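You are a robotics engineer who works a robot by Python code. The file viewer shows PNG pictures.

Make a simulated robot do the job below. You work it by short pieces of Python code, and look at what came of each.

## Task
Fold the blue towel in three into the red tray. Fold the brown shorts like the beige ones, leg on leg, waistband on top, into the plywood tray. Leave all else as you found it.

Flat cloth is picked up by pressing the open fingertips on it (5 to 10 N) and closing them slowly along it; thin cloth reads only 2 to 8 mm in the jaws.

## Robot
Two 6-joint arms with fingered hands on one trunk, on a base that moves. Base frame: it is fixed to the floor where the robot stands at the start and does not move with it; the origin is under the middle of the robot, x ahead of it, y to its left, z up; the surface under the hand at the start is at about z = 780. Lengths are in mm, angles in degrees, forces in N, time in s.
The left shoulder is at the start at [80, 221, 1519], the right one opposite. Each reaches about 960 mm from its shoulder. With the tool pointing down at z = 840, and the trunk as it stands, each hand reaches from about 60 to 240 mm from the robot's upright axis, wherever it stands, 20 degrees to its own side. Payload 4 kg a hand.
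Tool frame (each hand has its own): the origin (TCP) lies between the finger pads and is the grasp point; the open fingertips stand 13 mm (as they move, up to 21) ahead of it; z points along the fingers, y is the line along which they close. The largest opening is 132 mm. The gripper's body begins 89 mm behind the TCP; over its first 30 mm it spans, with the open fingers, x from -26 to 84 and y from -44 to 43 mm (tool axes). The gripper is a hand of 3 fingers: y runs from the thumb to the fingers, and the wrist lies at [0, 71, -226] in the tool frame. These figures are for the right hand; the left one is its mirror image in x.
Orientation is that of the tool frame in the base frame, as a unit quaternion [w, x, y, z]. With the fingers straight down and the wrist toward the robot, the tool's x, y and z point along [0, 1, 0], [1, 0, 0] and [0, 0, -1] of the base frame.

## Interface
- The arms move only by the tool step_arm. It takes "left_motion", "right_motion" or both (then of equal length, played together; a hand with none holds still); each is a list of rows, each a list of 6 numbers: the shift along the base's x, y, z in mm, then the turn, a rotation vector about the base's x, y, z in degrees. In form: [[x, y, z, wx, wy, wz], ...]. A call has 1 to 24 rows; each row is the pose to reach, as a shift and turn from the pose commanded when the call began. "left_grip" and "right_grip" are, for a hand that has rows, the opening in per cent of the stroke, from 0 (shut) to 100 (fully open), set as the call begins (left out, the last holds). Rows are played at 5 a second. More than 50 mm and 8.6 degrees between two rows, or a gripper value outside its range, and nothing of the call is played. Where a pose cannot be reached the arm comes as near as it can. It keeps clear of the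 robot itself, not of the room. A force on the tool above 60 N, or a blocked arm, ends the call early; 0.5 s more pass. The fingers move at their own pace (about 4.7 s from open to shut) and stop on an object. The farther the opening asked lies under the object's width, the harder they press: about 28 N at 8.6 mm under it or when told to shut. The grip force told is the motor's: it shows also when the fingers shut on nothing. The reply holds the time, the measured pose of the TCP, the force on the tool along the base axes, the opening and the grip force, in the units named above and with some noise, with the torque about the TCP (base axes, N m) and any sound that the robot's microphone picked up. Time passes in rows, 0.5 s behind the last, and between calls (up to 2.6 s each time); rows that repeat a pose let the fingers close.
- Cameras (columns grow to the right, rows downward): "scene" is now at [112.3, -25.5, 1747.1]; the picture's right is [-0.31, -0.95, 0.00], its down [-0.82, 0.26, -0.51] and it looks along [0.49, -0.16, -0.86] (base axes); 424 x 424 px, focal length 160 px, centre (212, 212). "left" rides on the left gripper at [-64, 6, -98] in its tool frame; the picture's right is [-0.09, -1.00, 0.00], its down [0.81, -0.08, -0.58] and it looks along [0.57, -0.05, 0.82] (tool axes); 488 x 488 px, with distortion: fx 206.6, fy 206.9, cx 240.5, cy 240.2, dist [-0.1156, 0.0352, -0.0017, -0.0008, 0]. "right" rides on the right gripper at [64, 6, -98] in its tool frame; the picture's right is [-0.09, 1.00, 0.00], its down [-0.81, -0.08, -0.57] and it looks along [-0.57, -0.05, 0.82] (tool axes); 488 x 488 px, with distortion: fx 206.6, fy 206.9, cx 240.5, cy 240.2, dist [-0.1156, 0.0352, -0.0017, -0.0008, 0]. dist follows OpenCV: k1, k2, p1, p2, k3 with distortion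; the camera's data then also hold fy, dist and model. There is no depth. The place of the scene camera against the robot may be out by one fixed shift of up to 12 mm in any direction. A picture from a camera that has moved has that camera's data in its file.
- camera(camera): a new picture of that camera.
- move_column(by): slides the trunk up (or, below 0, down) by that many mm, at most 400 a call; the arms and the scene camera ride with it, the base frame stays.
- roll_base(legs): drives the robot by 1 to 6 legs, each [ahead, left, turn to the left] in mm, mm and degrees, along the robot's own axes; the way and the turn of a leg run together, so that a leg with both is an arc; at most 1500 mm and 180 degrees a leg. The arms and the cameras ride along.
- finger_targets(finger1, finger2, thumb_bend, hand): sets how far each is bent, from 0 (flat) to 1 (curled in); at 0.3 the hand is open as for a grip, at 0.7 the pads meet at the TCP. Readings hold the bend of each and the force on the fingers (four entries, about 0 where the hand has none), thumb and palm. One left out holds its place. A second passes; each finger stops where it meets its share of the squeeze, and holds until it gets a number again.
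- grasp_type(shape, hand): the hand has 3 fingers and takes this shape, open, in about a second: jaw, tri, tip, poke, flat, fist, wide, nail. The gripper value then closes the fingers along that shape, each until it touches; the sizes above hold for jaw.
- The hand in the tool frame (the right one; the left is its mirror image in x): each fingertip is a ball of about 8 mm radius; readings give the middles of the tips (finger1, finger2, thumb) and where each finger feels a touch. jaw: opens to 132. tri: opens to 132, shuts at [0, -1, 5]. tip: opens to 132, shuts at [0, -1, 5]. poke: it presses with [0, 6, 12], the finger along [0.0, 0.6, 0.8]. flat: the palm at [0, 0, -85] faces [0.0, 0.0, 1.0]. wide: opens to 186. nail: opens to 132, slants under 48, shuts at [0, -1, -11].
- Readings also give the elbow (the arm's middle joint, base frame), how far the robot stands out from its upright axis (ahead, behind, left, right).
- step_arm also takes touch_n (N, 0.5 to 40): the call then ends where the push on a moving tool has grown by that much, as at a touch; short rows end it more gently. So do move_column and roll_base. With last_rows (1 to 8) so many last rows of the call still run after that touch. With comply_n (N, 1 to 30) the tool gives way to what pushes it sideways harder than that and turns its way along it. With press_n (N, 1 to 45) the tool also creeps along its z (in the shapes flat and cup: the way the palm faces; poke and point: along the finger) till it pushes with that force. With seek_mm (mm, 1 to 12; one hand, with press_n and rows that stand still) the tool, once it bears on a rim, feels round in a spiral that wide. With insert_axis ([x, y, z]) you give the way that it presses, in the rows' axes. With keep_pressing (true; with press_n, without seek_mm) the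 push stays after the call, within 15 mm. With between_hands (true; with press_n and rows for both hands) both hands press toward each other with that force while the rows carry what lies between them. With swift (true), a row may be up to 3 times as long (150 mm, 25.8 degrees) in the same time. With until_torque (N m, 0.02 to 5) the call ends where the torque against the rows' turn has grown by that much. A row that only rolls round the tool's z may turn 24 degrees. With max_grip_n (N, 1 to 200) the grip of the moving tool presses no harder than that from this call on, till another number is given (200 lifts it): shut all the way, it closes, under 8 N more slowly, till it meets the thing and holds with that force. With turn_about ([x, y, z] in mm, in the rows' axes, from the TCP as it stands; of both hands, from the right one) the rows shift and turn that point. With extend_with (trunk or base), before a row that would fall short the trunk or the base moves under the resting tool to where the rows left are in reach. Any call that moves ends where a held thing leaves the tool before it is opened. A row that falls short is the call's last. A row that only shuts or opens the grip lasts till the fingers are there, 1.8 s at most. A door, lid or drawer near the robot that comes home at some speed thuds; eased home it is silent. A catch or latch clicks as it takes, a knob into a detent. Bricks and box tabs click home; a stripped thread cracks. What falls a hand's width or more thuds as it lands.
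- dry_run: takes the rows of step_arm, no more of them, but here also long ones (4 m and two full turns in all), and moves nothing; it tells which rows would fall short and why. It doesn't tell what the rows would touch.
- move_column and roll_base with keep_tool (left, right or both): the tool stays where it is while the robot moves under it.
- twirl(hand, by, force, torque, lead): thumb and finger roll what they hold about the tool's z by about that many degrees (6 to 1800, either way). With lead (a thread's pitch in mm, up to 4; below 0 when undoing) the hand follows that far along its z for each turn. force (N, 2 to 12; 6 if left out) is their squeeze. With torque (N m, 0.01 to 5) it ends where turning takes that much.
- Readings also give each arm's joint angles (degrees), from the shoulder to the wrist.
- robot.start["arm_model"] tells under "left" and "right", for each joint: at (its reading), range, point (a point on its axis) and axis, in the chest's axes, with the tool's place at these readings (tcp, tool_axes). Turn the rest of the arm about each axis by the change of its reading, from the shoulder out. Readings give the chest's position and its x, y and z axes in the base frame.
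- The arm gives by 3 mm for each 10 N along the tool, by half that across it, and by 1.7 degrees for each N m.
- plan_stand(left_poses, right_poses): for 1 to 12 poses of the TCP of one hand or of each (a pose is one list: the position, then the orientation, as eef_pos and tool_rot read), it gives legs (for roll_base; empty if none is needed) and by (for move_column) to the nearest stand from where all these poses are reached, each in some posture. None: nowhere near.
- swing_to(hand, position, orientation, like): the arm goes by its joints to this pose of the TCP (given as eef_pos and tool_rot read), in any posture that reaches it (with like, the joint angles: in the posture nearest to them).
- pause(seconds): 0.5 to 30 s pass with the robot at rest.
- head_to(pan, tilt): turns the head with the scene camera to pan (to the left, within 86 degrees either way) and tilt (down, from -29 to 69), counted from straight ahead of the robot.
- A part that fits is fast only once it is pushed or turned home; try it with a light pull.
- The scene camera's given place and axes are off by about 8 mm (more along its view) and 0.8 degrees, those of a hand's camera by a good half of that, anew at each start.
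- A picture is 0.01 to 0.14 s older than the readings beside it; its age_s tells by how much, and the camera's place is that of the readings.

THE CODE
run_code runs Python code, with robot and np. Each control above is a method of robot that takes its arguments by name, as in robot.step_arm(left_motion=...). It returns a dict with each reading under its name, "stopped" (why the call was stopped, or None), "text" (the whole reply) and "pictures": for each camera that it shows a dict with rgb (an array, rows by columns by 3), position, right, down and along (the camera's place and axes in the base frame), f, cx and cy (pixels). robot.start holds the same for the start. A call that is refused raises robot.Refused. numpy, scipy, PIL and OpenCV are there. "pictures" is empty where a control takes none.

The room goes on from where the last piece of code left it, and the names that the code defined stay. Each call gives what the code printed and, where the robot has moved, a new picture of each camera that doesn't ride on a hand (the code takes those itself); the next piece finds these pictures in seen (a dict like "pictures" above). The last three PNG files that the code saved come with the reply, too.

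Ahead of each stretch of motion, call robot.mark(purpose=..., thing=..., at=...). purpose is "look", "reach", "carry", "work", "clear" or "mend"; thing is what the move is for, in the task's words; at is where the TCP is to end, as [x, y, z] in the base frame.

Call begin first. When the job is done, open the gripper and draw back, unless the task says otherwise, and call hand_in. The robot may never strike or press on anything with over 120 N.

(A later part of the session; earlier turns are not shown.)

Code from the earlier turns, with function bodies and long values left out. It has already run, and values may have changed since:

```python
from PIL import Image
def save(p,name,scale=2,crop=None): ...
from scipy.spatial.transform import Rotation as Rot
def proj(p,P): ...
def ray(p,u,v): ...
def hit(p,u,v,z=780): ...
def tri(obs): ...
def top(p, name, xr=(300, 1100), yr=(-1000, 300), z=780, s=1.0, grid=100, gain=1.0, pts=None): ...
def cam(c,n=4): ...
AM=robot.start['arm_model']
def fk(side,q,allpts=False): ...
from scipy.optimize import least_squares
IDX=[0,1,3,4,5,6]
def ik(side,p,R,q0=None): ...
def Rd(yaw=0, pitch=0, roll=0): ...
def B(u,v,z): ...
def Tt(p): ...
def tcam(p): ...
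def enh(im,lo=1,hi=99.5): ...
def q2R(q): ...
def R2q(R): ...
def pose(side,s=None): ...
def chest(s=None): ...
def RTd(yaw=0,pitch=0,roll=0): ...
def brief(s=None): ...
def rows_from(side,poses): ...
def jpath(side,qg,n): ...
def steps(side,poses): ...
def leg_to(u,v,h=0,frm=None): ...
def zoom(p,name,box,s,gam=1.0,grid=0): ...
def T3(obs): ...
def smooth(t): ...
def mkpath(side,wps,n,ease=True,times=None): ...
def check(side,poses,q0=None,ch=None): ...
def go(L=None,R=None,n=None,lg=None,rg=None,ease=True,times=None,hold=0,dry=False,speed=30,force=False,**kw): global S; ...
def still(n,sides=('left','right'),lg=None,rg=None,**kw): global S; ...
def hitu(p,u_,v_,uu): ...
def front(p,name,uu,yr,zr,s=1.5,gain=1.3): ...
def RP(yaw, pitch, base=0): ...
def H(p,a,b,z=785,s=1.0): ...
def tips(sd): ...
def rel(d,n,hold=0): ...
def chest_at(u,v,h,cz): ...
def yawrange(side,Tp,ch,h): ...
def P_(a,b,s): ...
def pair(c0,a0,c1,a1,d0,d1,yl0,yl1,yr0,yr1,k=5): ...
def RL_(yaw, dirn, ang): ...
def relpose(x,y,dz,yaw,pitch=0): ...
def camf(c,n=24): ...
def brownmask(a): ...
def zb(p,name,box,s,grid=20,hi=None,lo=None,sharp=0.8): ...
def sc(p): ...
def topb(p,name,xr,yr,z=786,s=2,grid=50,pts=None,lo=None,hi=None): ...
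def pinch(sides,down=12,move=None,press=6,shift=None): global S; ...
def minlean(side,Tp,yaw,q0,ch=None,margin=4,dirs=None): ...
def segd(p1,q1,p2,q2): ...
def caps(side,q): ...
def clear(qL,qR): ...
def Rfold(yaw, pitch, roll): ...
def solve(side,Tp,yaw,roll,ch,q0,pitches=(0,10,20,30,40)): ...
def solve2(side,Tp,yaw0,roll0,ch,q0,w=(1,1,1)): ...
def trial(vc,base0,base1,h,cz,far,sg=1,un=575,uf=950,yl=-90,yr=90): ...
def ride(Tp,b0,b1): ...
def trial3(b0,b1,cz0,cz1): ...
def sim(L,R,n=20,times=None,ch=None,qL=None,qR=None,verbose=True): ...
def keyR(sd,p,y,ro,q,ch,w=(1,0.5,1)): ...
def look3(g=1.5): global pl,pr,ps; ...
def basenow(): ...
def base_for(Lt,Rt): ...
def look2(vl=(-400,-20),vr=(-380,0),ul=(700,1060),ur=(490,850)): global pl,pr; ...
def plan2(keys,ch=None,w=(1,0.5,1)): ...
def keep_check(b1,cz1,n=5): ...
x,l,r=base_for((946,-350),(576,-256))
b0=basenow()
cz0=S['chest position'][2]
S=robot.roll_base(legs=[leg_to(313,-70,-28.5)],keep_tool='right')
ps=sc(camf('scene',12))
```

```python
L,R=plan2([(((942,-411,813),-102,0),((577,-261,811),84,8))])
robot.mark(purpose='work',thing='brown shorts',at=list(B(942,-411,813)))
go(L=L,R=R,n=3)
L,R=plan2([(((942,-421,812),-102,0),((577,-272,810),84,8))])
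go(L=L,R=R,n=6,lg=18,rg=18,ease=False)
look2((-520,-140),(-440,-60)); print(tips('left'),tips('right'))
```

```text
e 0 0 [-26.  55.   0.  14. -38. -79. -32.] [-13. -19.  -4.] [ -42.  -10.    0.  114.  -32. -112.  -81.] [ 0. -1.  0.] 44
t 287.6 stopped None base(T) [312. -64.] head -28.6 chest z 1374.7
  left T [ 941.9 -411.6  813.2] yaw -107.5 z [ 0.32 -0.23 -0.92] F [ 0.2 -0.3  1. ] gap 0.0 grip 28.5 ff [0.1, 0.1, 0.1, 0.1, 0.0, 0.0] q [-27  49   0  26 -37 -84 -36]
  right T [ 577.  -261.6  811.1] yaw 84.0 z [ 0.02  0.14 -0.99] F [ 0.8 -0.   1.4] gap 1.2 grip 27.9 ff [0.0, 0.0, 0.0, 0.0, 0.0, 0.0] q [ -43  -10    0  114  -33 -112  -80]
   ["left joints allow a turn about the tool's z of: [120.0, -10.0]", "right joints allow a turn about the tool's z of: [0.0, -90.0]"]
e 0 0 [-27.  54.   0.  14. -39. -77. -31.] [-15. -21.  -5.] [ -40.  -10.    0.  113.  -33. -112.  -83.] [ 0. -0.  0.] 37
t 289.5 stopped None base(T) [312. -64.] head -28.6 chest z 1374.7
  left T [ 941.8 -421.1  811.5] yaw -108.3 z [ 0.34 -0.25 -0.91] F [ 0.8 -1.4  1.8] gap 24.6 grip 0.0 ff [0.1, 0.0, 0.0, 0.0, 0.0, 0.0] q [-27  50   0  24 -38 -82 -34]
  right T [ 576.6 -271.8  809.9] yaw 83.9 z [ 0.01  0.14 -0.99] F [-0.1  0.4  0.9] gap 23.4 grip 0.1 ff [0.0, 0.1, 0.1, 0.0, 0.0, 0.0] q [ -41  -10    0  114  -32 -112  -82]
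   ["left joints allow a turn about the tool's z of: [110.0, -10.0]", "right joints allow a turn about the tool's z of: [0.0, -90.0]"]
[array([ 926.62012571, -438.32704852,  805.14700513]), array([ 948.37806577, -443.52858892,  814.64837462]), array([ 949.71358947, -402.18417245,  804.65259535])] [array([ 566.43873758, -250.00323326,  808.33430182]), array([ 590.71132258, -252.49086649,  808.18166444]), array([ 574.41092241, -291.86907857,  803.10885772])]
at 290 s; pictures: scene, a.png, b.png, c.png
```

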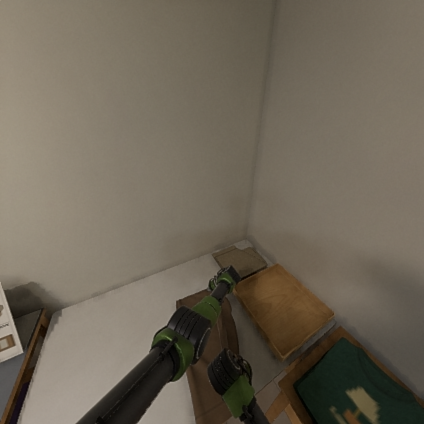

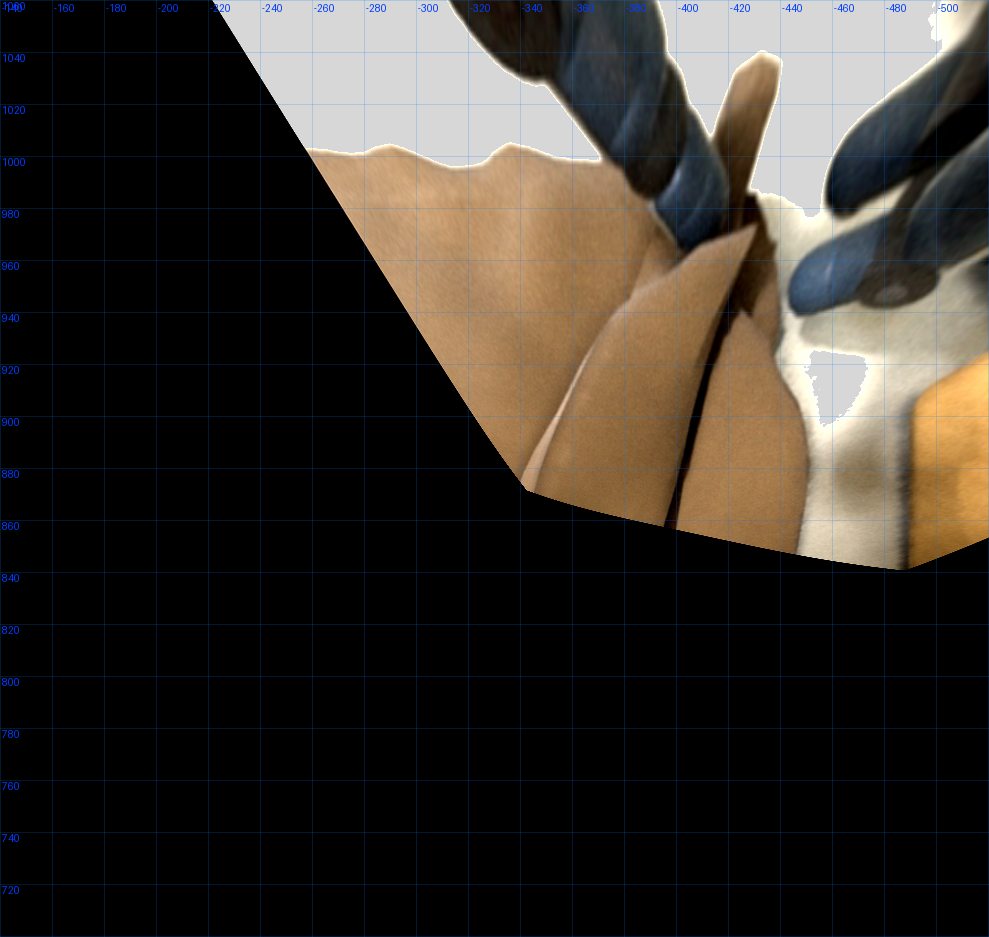

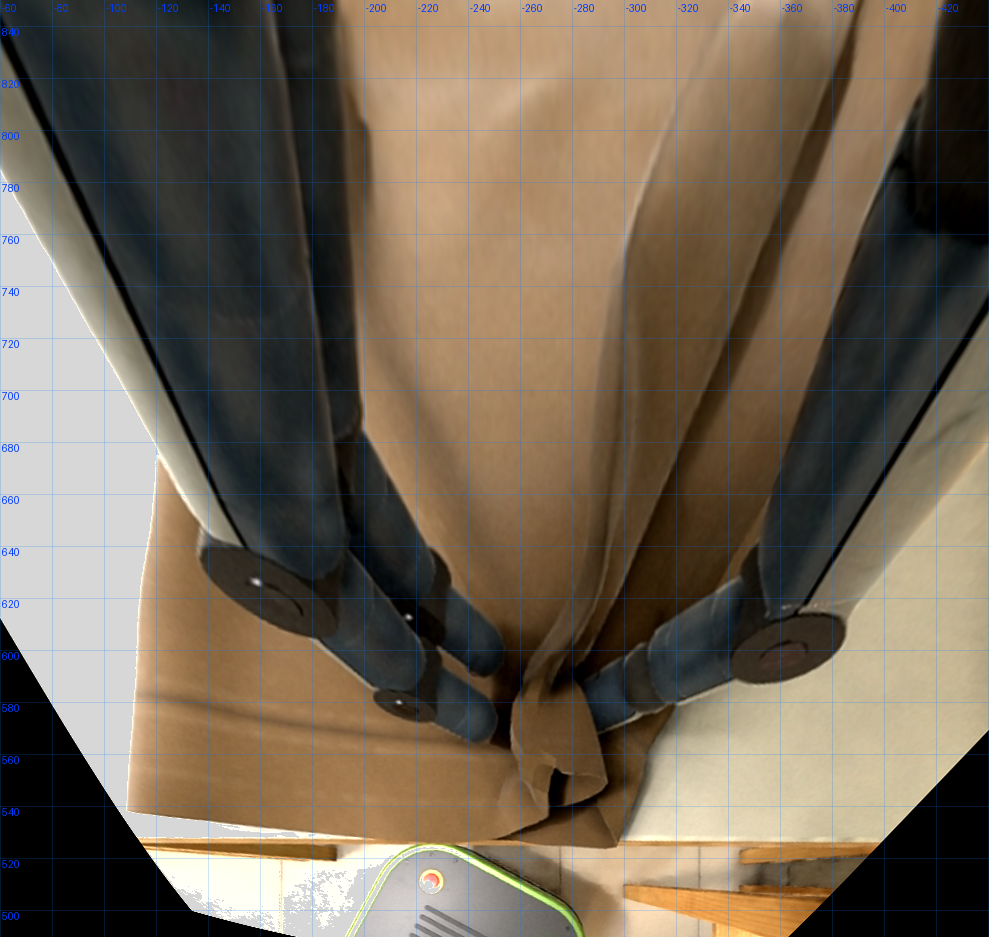

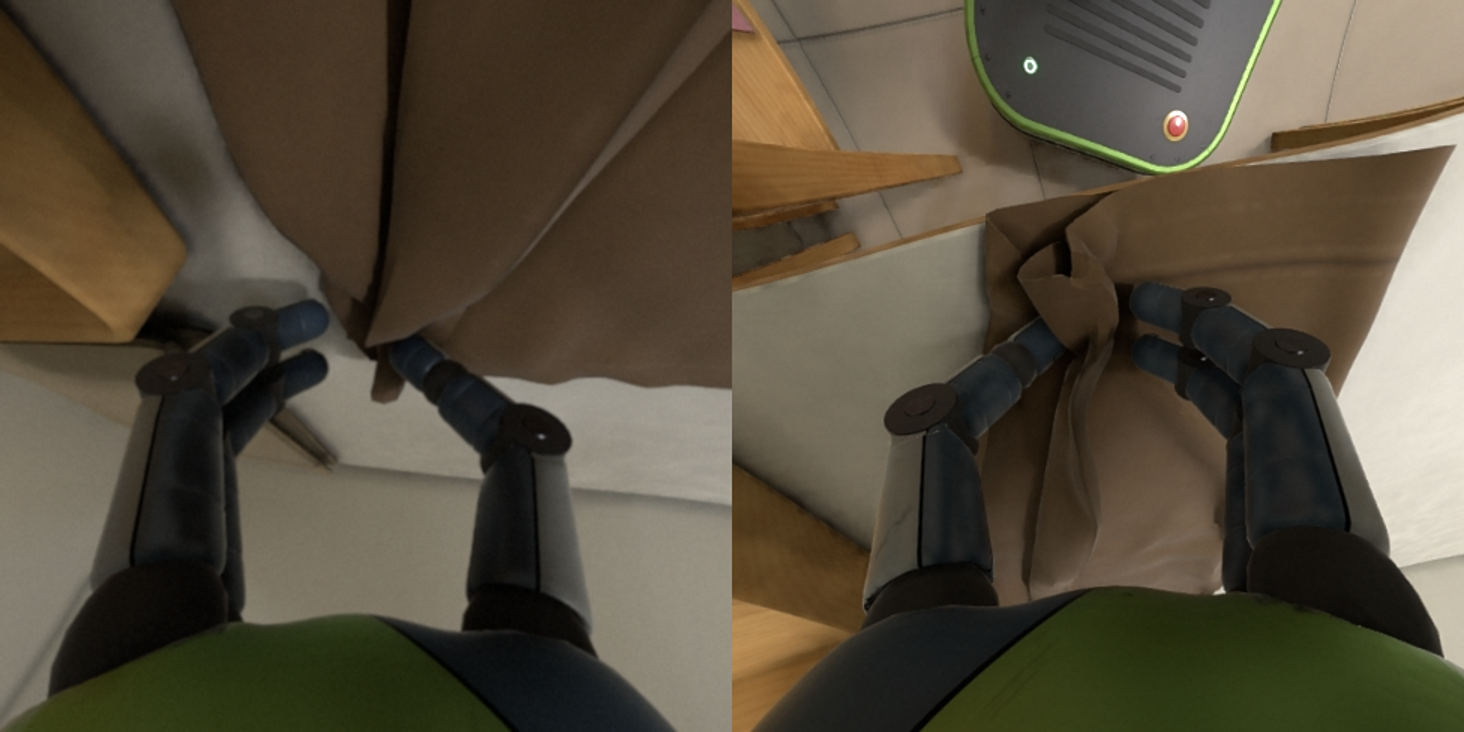

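```python
L,R=plan2([(((938,-446,813),-102,0),((582,-305,808),84,6)),(((936,-462,828),-102,0),((588,-338,808),84,4)),(((925,-455,875),-102,0),((592,-350,835),84,4))])
out,cl=sim(L,R,14,times=[0.4,0.7,1])
robot.mark(purpose='work',thing='brown shorts',at=list(B(925,-455,875)))
if min(cl)>5:
    go(L=L,R=R,n=14,times=[0.4,0.7,1])
    look2((-540,-160),(-480,-100))
```

```text
e 0 0 [-28.  54.   0.  14. -39. -73. -28.] [-19. -23.  -6.] [ -36.  -10.    0.  113.  -35. -109.  -87.] [0. 0. 0.] 27
e 0 0 [-29.  55.   0.  14. -39. -73. -28.] [-20. -23.  -6.] [ -31.   -9.    0.  112.  -37. -106.  -91.] [ 0. -0.  0.] 27
e 0 0 [-30.  60.   0.  14. -36. -86. -34.] [-12. -18.  -4.] [ -29.   -8.    0.  115.  -38. -108.  -96.] [ 0.  0. -0.] 34
errL [1 1 1 1 0 0 2 2 1 2 3 2 1 0]
errR [0 0 0 0 0 0 0 0 0 0 0 0 0 0]
clear [40 39 37 35 32 29 28 28 29 32 34 36 36 40]
qL [-30.  62.   0.  10. -36. -85. -33.] qR [ -29.   -8.    0.  115.  -38. -108.  -96.]
t 292.9 stopped None base(T) [312. -64.] head -28.6 chest z 1374.7
  left T [ 925.  -455.1  875.1] yaw -107.2 z [ 0.31 -0.22 -0.92] F [ 0.6 -1.6  0.2] gap 24.2 grip 0.0 ff [0.0, 0.0, 0.0, 0.0, 0.0, 0.0] q [-30  54   0  28 -36 -92 -38]
  right T [ 592.4 -350.3  834.1] yaw 84.2 z [-0.01  0.07 -1.  ] F [-0.1  0.4  0.2] gap 23.0 grip 0.1 ff [0.0, 0.0, 0.1, 0.0, 0.1, 0.0] q [ -29   -8    0  116  -38 -109  -96]
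   ["left joints allow a turn about the tool's z of: [120.0, -10.0]", "right joints allow a turn about the tool's z of: [10.0, -70.0]"]
at 293 s; pictures: scene, a.png, b.png, c.png
```

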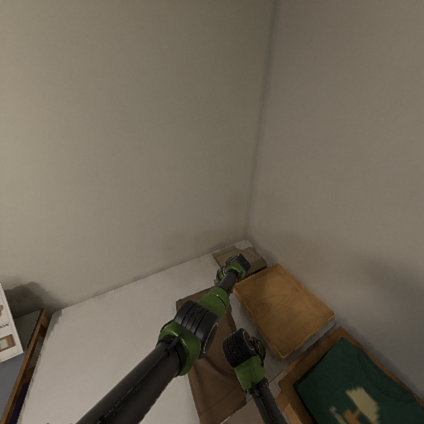

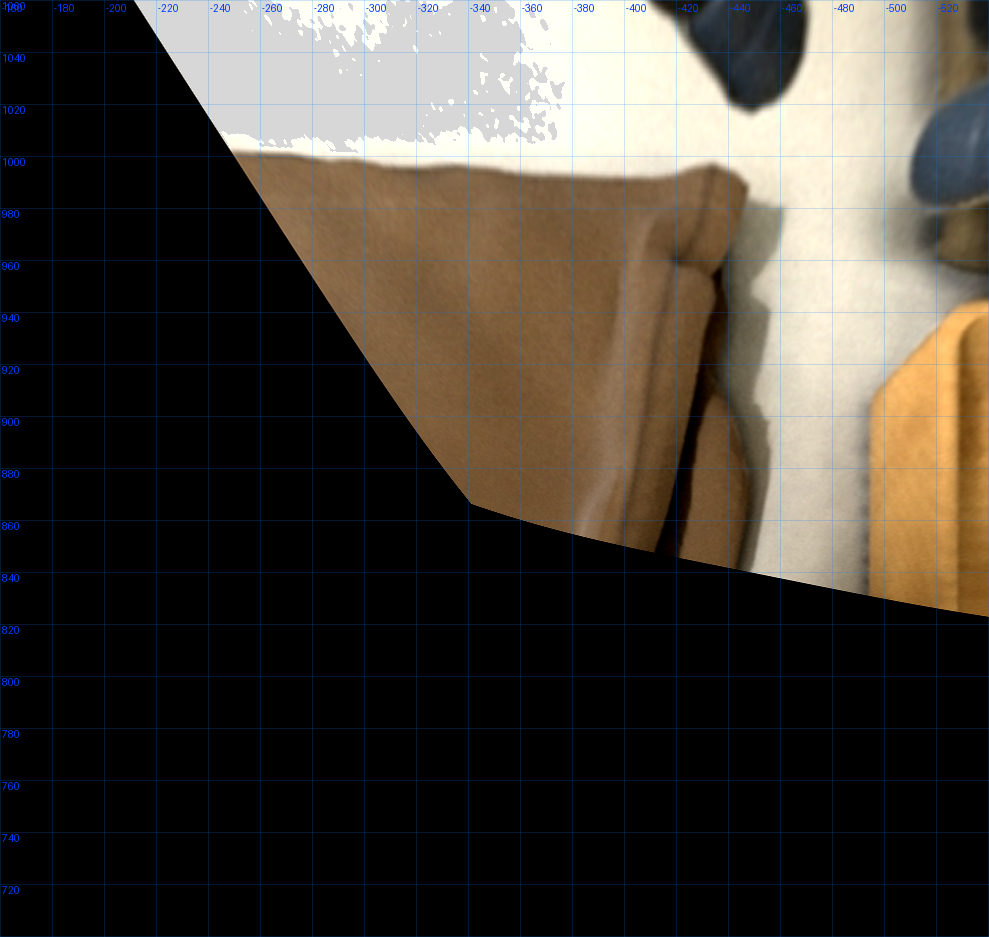

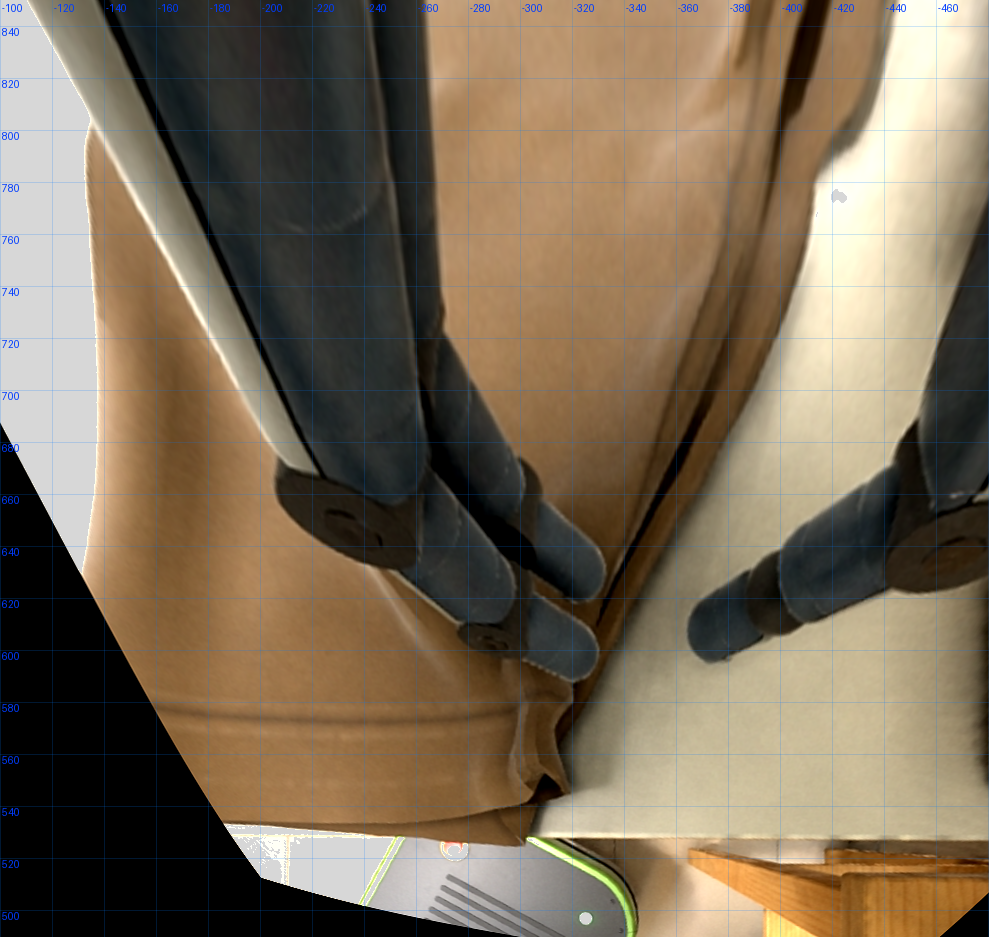

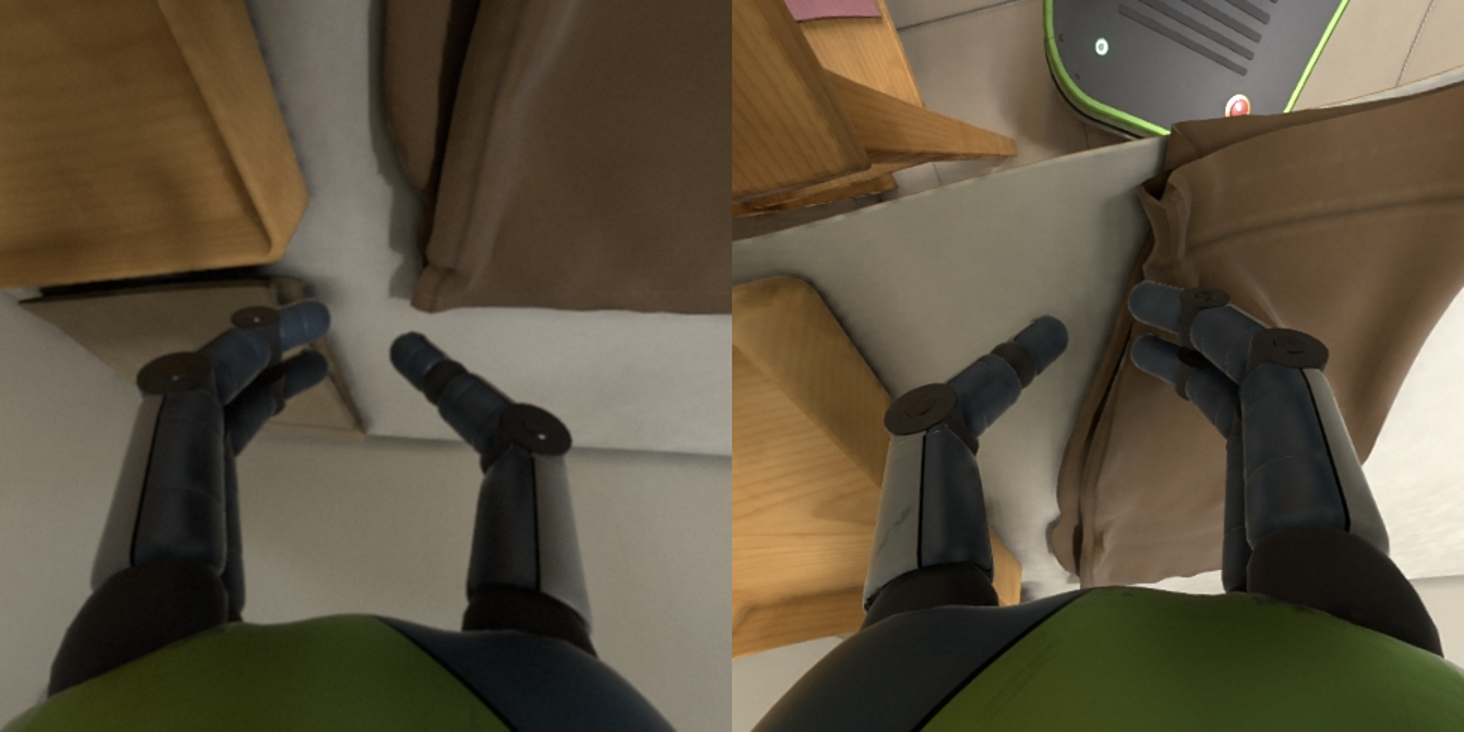

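```python
def solve3(side,Tp,R0_,ch,q0,w=(1,0.5,1)):
    c,C=ch; rg=np.array(AM[side]['range'])[IDX].copy(); rg[:,0]+=3; rg[:,1]-=3; rg[2,0]=16
    tgt=C.T@(B(*Tp)-c)
    def f(x):
        q=np.zeros(7); q[IDX]=x; p,R=fk(side,q); rv=np.degrees(Tt(Rot.from_matrix(C@R@R0_.T).as_rotvec()))
        return np.r_[(p-tgt)*3,rv*np.array(w)*0.1]
    s=least_squares(f,np.clip(np.array(q0,float)[IDX],rg[:,0]+.1,rg[:,1]-.1),bounds=(rg[:,0],rg[:,1]),max_nfev=80)
    q=np.zeros(7); q[IDX]=s.x
    return C@fk(side,q)[1],q,np.linalg.norm(s.fun[:3])/3,s.fun[3:]*10/np.array(w)
def axis_pt(s,t,z,o=(535,-207),a=-4.4):
    a=np.radians(a); return (o[0]+s*np.cos(a)-t*np.sin(a),o[1]+s*np.sin(a)+t*np.cos(a),z)
for b,cz_ in [((315,-195,-4),1400),((315,-195,-4),1430),((300,-195,-4),1400),((320,-195,-4),1370)]:
    ch_=chest_at(*b,cz_); ql=[-30,-10,0,110,-20,-90,-150]; qr=[-30,-10,0,110,-20,-90,-150]; print(b,cz_)
    for s_,z in [(15,797),(60,860),(160,920),(260,935),(380,880),(490,820),(545,815)]:
        Rl,ql,e,rv=solve3('left',axis_pt(s_,72,z),RTd(-176),ch_,ql); Rr,qr,e2,rv2=solve3('right',axis_pt(s_,-72,z),RTd(168),ch_,qr)
        print('   ',s_,z,round(e),rv.round(),round(e2),rv2.round(),'c',round(clear(ql,qr)),ql.round(),qr.round())
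```

```text
(315, -195, -4) 1400
    15 797 0 [0. 0. 0.] 0 [-0.  0. -0.] c 24 [ -62.  -32.    0.  121.  -38.  -77. -106.] [ -63.  -31.    0.  121.  -38.  -78. -105.]
    60 860 0 [0. 0. 0.] 0 [ 0. -0.  0.] c 24 [ -50.  -27.    0.  130.  -34.  -80. -122.] [ -51.  -27.    0.  129.  -34.  -81. -122.]
    160 920 0 [ 0. -0.  0.] 0 [ 0. -0.  0.] c 24 [ -34.  -13.    0.  129.  -26.  -85. -143.] [ -35.  -12.    0.  129.  -26.  -86. -142.]
    260 935 0 [0. 0. 0.] 0 [-0. -0.  0.] c 24 [ -26.    2.    0.  117.  -21.  -85. -151.] [ -26.    2.    0.  117.  -21.  -85. -151.]
    380 880 0 [ 0. -0. -0.] 0 [-0.  0. -0.] c 24 [ -19.   16.    0.   90.  -18.  -70. -152.] [ -19.   15.    0.   90.  -18.  -70. -152.]
    490 820 0 [-0. -0. -0.] 0 [ 0. -1.  0.] c 25 [ -16.   35.    0.   50.  -20.  -49. -148.] [ -16.   33.    0.   52.  -20.  -48. -148.]
    545 815 0 [-1. -4. -0.] 0 [ 0. -4.  0.] c 28 [ -15.   51.    0.   17.  -31.  -30. -136.] [ -15.   49.    0.   22.  -28.  -32. -139.]
(315, -195, -4) 1430
    15 797 0 [ 0.  1. -0.] 0 [-0.  0. -0.] c 24 [ -61.  -31.    0.  116.  -38.  -73. -104.] [ -63.  -30.    0.  116.  -39.  -74. -102.]
    60 860 0 [-0.  0. -0.] 0 [-0.  0.  0.] c 24 [ -50.  -28.    0.  125.  -34.  -76. -120.] [ -51.  -27.    0.  125.  -34.  -77. -119.]
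    160 920 0 [-0. -0. -0.] 0 [-0.  0.  0.] c 24 [ -34.  -14.    0.  125.  -26.  -81. -140.] [ -35.  -14.    0.  125.  -26.  -81. -140.]
    260 935 0 [ 0. -0. -0.] 0 [-0.  0.  0.] c 24 [ -26.   -0.    0.  114.  -21.  -80. -149.] [ -26.   -0.    0.  114.  -21.  -80. -149.]
    380 880 0 [-0. -0. -0.] 0 [-0. -0. -0.] c 24 [ -19.   15.    0.   86.  -19.  -65. -150.] [ -19.   15.    0.   86.  -19.  -65. -150.]
    490 820 0 [-0. -3. -0.] 0 [ 0. -1.  0.] c 26 [ -16.   34.    0.   45.  -24.  -41. -143.] [ -16.   36.    0.   43.  -22.  -43. -144.]
    545 815 0 [ -2. -11.  -1.] 0 [  1. -10.   1.] c 35 [ -15.   48.    0.   16.  -48.  -22. -118.] [ -15.   48.    0.   16.  -43.  -22. -122.]
(300, -195, -4) 1400
    15 797 0 [ 0.  0. -0.] 0 [-0.  0. -0.] c 24 [ -57.  -31.    0.  121.  -37.  -75. -110.] [ -58.  -29.    0.  120.  -37.  -76. -109.]
    60 860 0 [ 0.  0. -0.] 0 [ 0. -0.  0.] c 24 [ -47.  -26.    0.  129.  -32.  -79. -126.] [ -48.  -25.    0.  128.  -33.  -80. -124.]
    160 920 0 [-0. -0. -0.] 0 [ 0. -0.  0.] c 24 [ -33.  -11.    0.  127.  -25.  -85. -144.] [ -33.  -10.    0.  127.  -25.  -85. -144.]
    260 935 0 [-0. -0. -0.] 0 [-0.  0.  0.] c 24 [ -24.    3.    0.  115.  -20.  -84. -152.] [ -25.    4.    0.  115.  -21.  -84. -151.]
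    380 880 0 [-0. -0. -0.] 0 [ 0. -0.  0.] c 24 [ -19.   18.    0.   87.  -18.  -69. -152.] [ -19.   18.    0.   87.  -18.  -69. -152.]
    490 820 0 [-0. -0. -0.] 0 [ 0. -0.  0.] c 24 [ -15.   38.    0.   44.  -21.  -46. -147.] [ -16.   38.    0.   44.  -21.  -46. -147.]
    545 815 0 [-1. -9. -0.] 0 [ 1. -8.  0.] c 32 [ -15.   51.    0.   16.  -39.  -25. -128.] [ -14.   51.    0.   16.  -36.  -25. -130.]
(320, -195, -4) 1370
    15 797 0 [ 0.  2. -0.] 0 [-0.  0. -0.] c 25 [ -61.  -32.    0.  127.  -35.  -81. -110.] [ -64.  -32.    0.  127.  -38.  -82. -107.]
    60 860 0 [ 0.  0. -0.] 0 [-0.  0.  0.] c 24 [ -52.  -27.    0.  135.  -34.  -85. -124.] [ -52.  -27.    0.  134.  -34.  -86. -124.]
    160 920 0 [-0. -0. -0.] 0 [0. 0. 0.] c 24 [ -35.  -11.    0.  133.  -26.  -91. -145.] [ -36.  -11.    0.  133.  -26.  -91. -144.]
    260 935 0 [-0. -0. -0.] 0 [ 0. -0.  0.] c 24 [ -26.    3.    0.  121.  -21.  -90. -153.] [ -26.    3.    0.  121.  -21.  -90. -152.]
    380 880 0 [-0. -0. -0.] 0 [-0. -0.  0.] c 24 [ -20.   16.    0.   95.  -18.  -75. -153.] [ -20.   16.    0.   95.  -18.  -75. -153.]
    490 820 0 [-0. -0. -0.] 0 [ 0. -0.  0.] c 24 [ -16.   33.    0.   58.  -19.  -55. -150.] [ -16.   32.    0.   59.  -18.  -55. -151.]
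    545 815 0 [-0. -1. -0.] 0 [ 0. -0.  0.] c 25 [ -15.   46.    0.   33.  -22.  -43. -146.] [ -14.   47.    0.   31.  -21.  -43. -147.]
at 293 s; pictures: none, as the robot has not moved
```

```python
robot.mark(purpose='reach',thing='brown shorts',at=list(B(550,-135,850)))
S=robot.move_column(by=25); 
S=robot.roll_base(legs=[leg_to(313,-193,-4)]); brief()
ps=sc(camf('scene',12)); pl=camf('left',12); pr=camf('right',12)
topb(ps,'a.png',(480,1100),(-560,-20),s=1.6)
topb(pr,'b.png',(480,900),(-480,-60),s=2.3,grid=20)
im=np.concatenate([pl['rgb'],pr['rgb']],1); Image.fromarray(np.clip(im*1.5,0,255).astype(np.uint8)).resize((1464,732),Image.BICUBIC).save('c.png')
```

```text
t 296.4 stopped None base(T) [ 311. -197.] head -3.4 chest z 1399.7
  left T [1030.7 -292.7  900.2] yaw -82.3 z [ 0.37 -0.07 -0.92] F [ 1.4 -0.8  0.4] gap 24.2 grip 0.0 ff [0.0, 0.0, 0.0, 0.1, 0.1, 0.0] q [-30  53   0  28 -36 -92 -38]
  right T [ 684.9 -336.7  859.9] yaw 109.0 z [-0.04  0.06 -1.  ] F [-0.4  0.7  0.7] gap 23.0 grip 0.1 ff [0.1, 0.0, 0.1, 0.0, 0.0, 0.0] q [ -29   -8    0  116  -38 -109  -96]
at 296 s; pictures: scene, a.png, b.png, c.png
```

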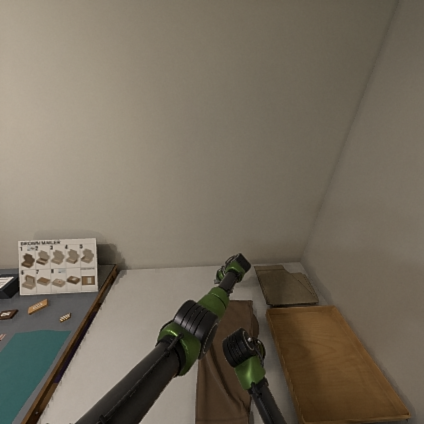

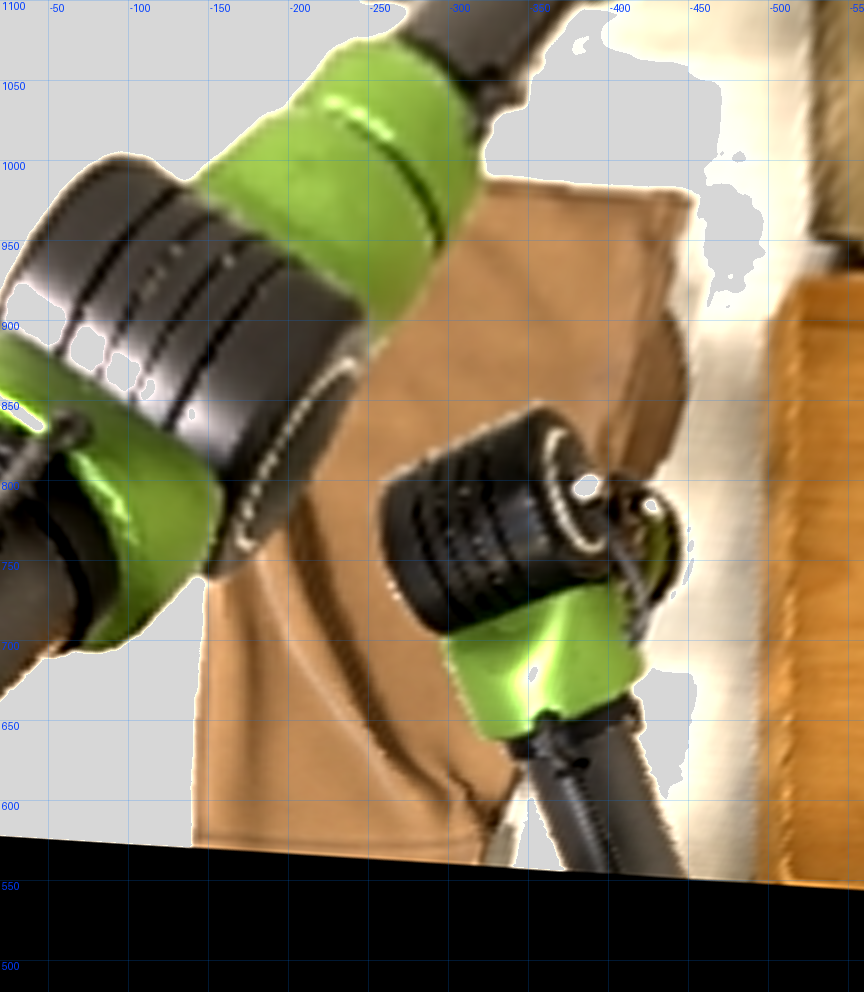

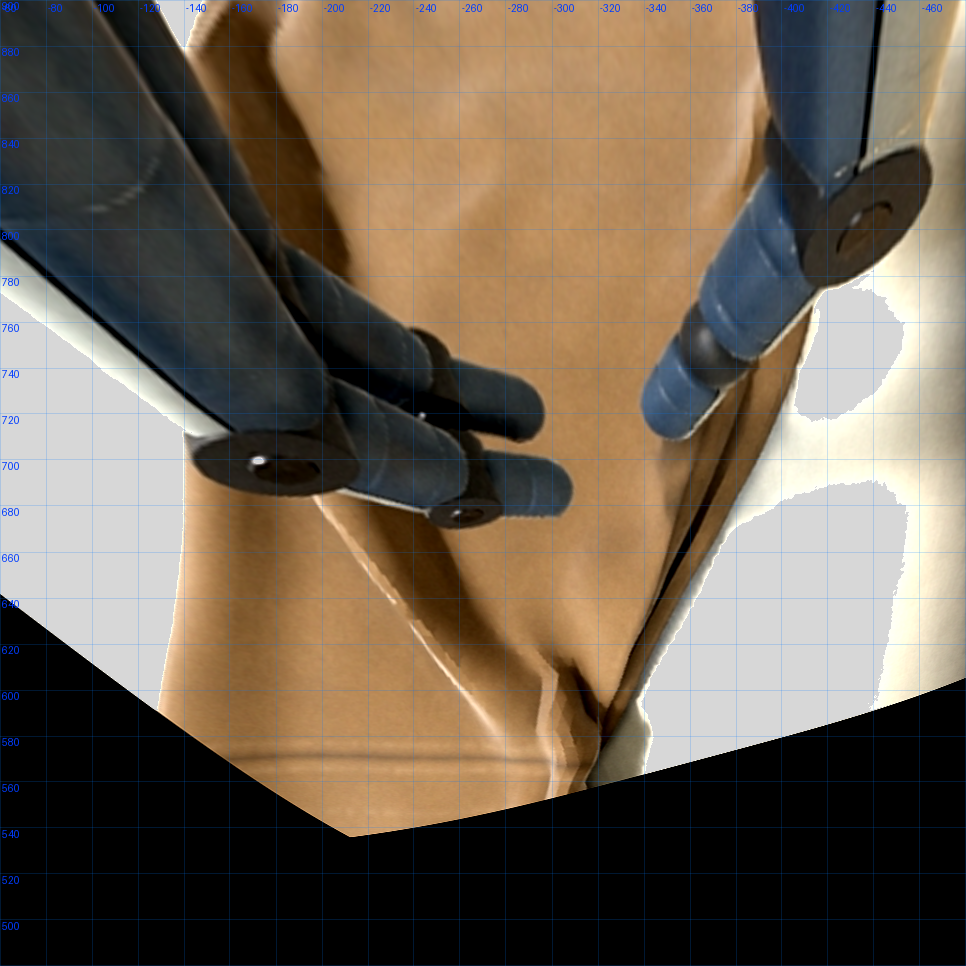

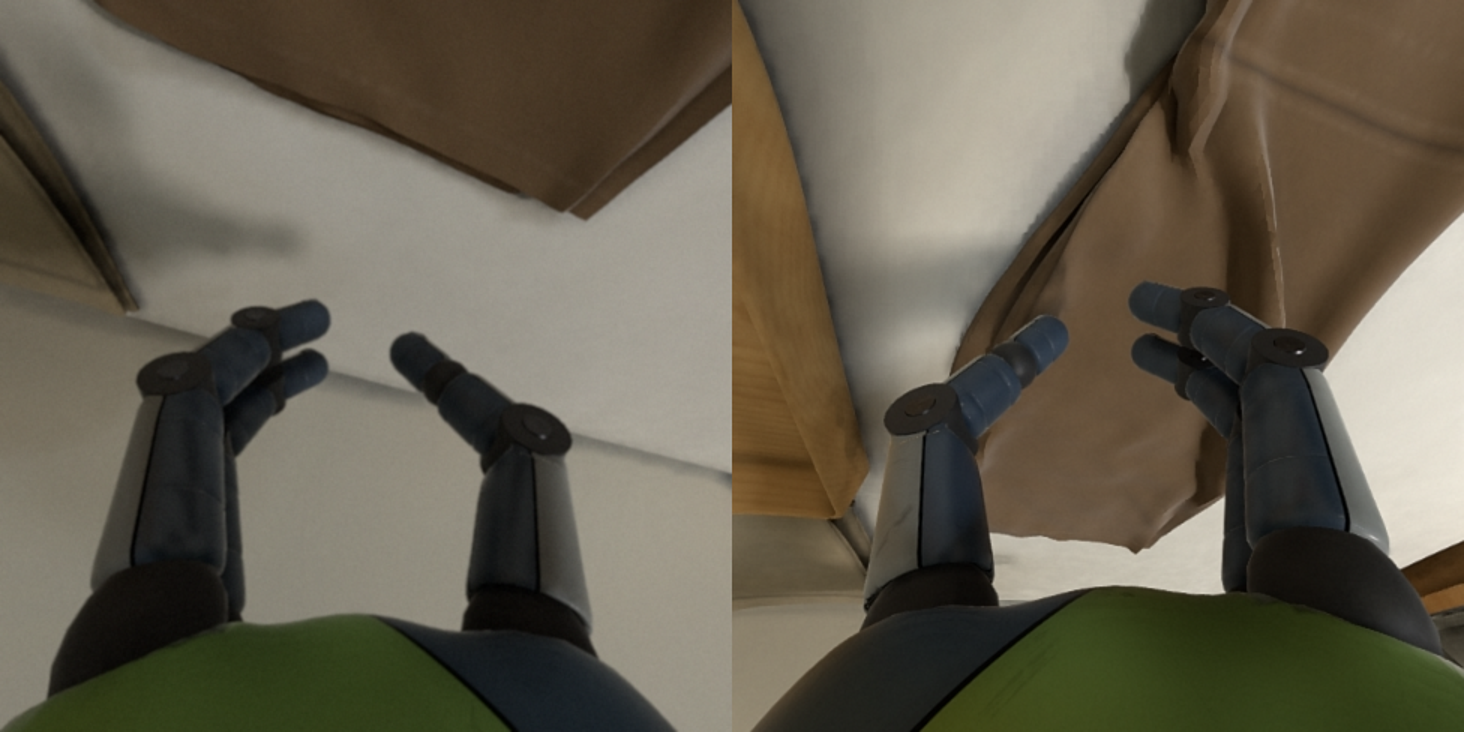

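```python
L=[((800,-170,900),RTd(-130,0)),((556,-146,835),RTd(-178))]
R=[((600,-320,858),RTd(145)),((548,-284,835),RTd(170))]
out,cl=sim(L,R,22,times=[0.5,1])
if min(cl)>3 and go(L=L,R=R,n=22,times=[0.5,1],lg=34,rg=34):
    pl=camf('left',12); pr=camf('right',12); print(tips('left'),tips('right'))
    topb(pl,'a.png',(470,700),(-340,-80),s=3.6,grid=20,pts=tips('left')+tips('right'))
    topb(pr,'b.png',(470,700),(-360,-100),s=3.6,grid=20,pts=tips('left')+tips('right'))
    im=np.concatenate([pl['rgb'],pr['rgb']],1); Image.fromarray(np.clip(im*1.5,0,255).astype(np.uint8)).resize((1464,732),Image.BICUBIC).save('c.png')
```

```text
errL [0 0 0 0 0 0 0 0 0 0 0 0 0 0 0 0 0 0 0 0 0 0]
errR [0 0 0 0 0 0 0 0 0 0 0 0 0 0 0 0 0 0 0 0 0 0]
clear [10  7 10 16 23 31 40 49 57 65 71 70 67 64 58 47 38 31 27 24 23 23]
qL [ -60.  -31.    0.  127.  -36.  -80. -113.] qR [ -59.  -31.    0.  128.  -36.  -80. -113.]
t 302.0 stopped None base(T) [ 311. -197.] head -3.4 chest z 1399.7
  left T [ 556.3 -146.3  835.5] yaw -178.0 z [-0.01  0.   -1.  ] F [0.3 0.5 0.3] gap 44.5 grip 0.1 ff [0.1, 0.0, 0.0, 0.1, 0.0, 0.0] q [ -61  -31    0  128  -36  -81 -113]
  right T [ 548.  -283.6  835.5] yaw 170.0 z [ 0. -0. -1.] F [-0.1 -0.2  0.7] gap 43.3 grip 0.0 ff [0.0, 0.0, 0.0, 0.0, 0.0, 0.0] q [ -60  -31    0  128  -37  -81 -112]
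   ["left joints allow a turn about the tool's z of: [40.0, -30.0]", "right joints allow a turn about the tool's z of: [40.0, -40.0]"]
[array([ 525.54707825, -135.40608384,  830.50619627]), array([ 526.60060108, -159.58389989,  830.44874302]), array([ 587.12717361, -144.94147446,  831.2190649 ])] [array([ 514.66460866, -290.27500705,  830.07865717]), array([ 519.72947521, -266.18504198,  830.98458749]), array([ 577.96826215, -289.47090361,  830.56944436])]
at 302 s; pictures: scene, a.png, b.png, c.png
```

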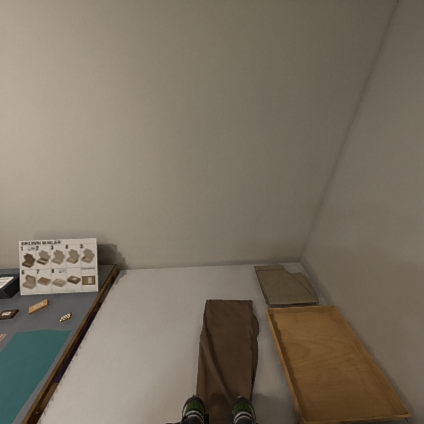

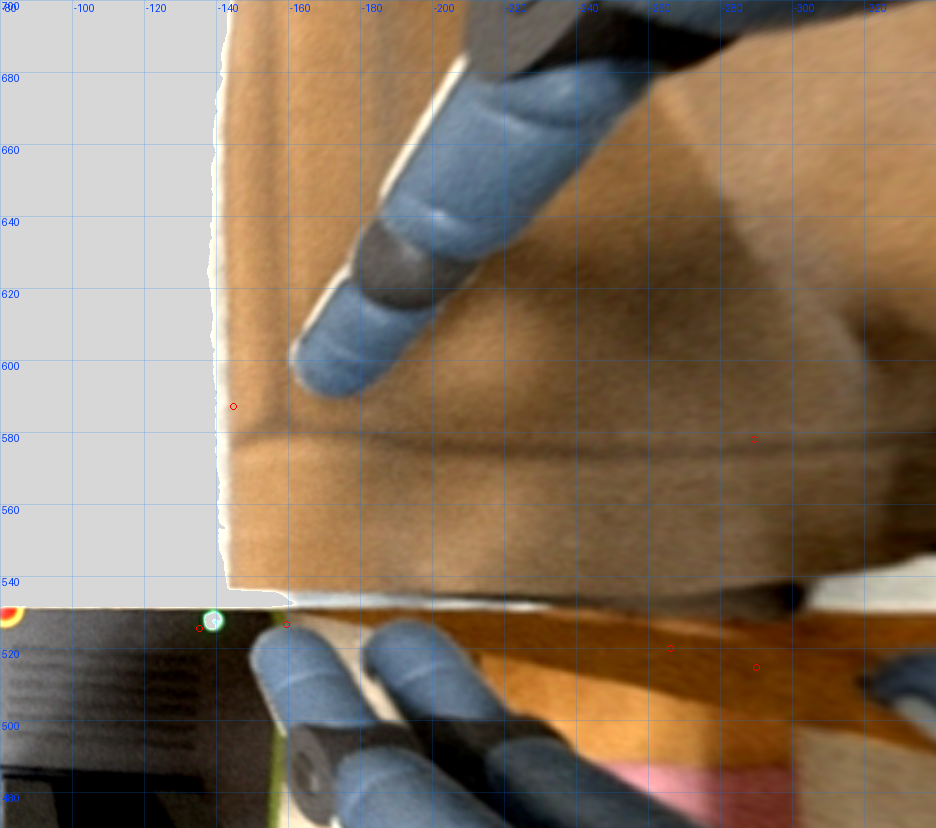

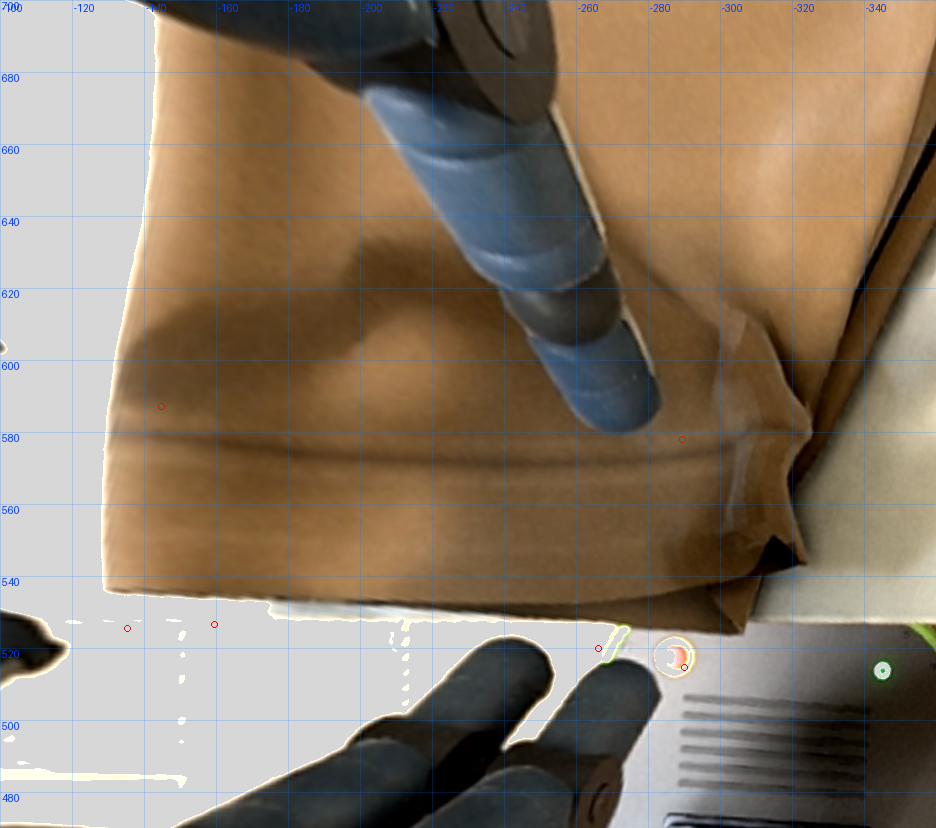

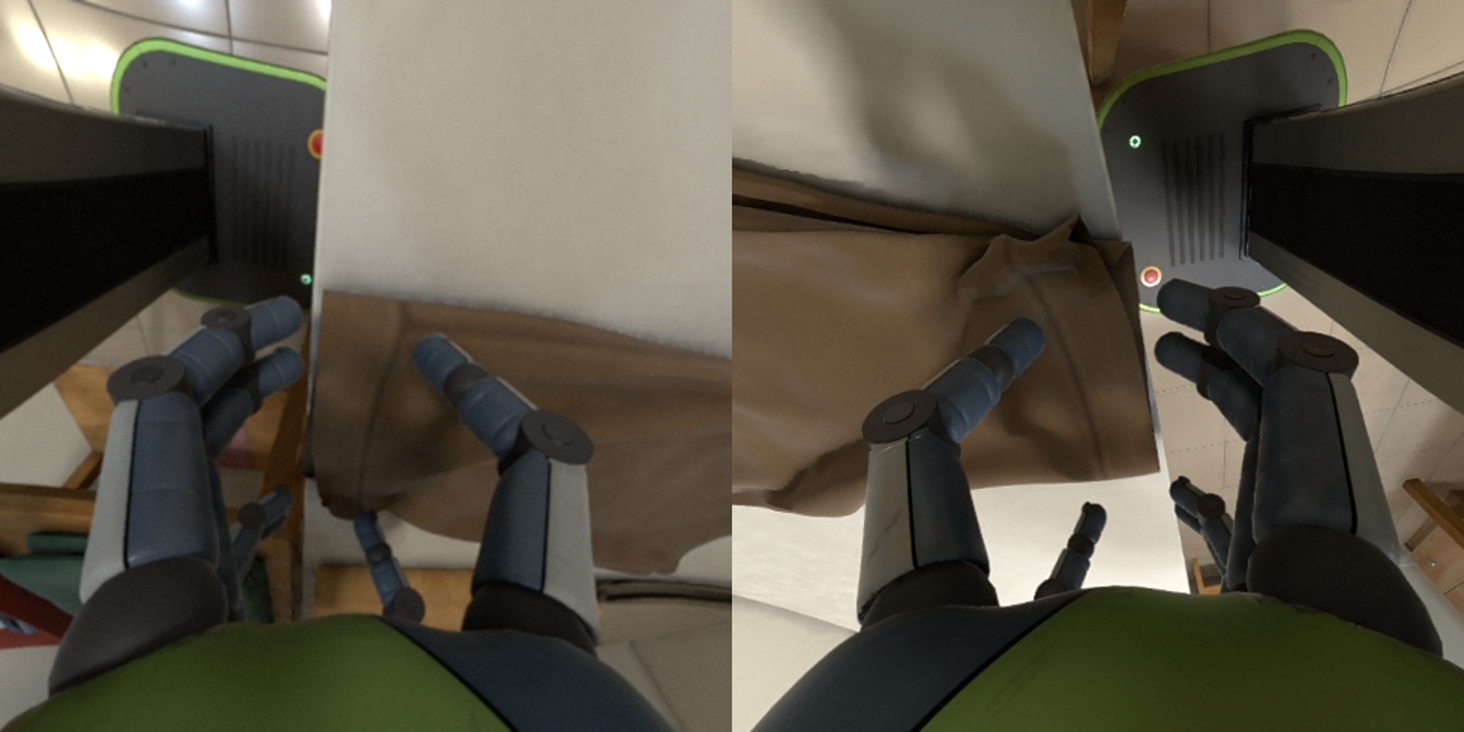

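```python
ps=sc(camf('scene',32))
topb(ps,'a.png',(540,1060),(-500,-80),s=2,grid=20)
q=dict(ps); top(tcam(ps),'b.png',(900,1260),(-900,-480),z=790,s=2.5,grid=50,gain=2.0)
zb(ps,'c.png',(185,255,335,424),6,grid=0)
```

```text
at 302 s; pictures: a.png, b.png, c.png
```

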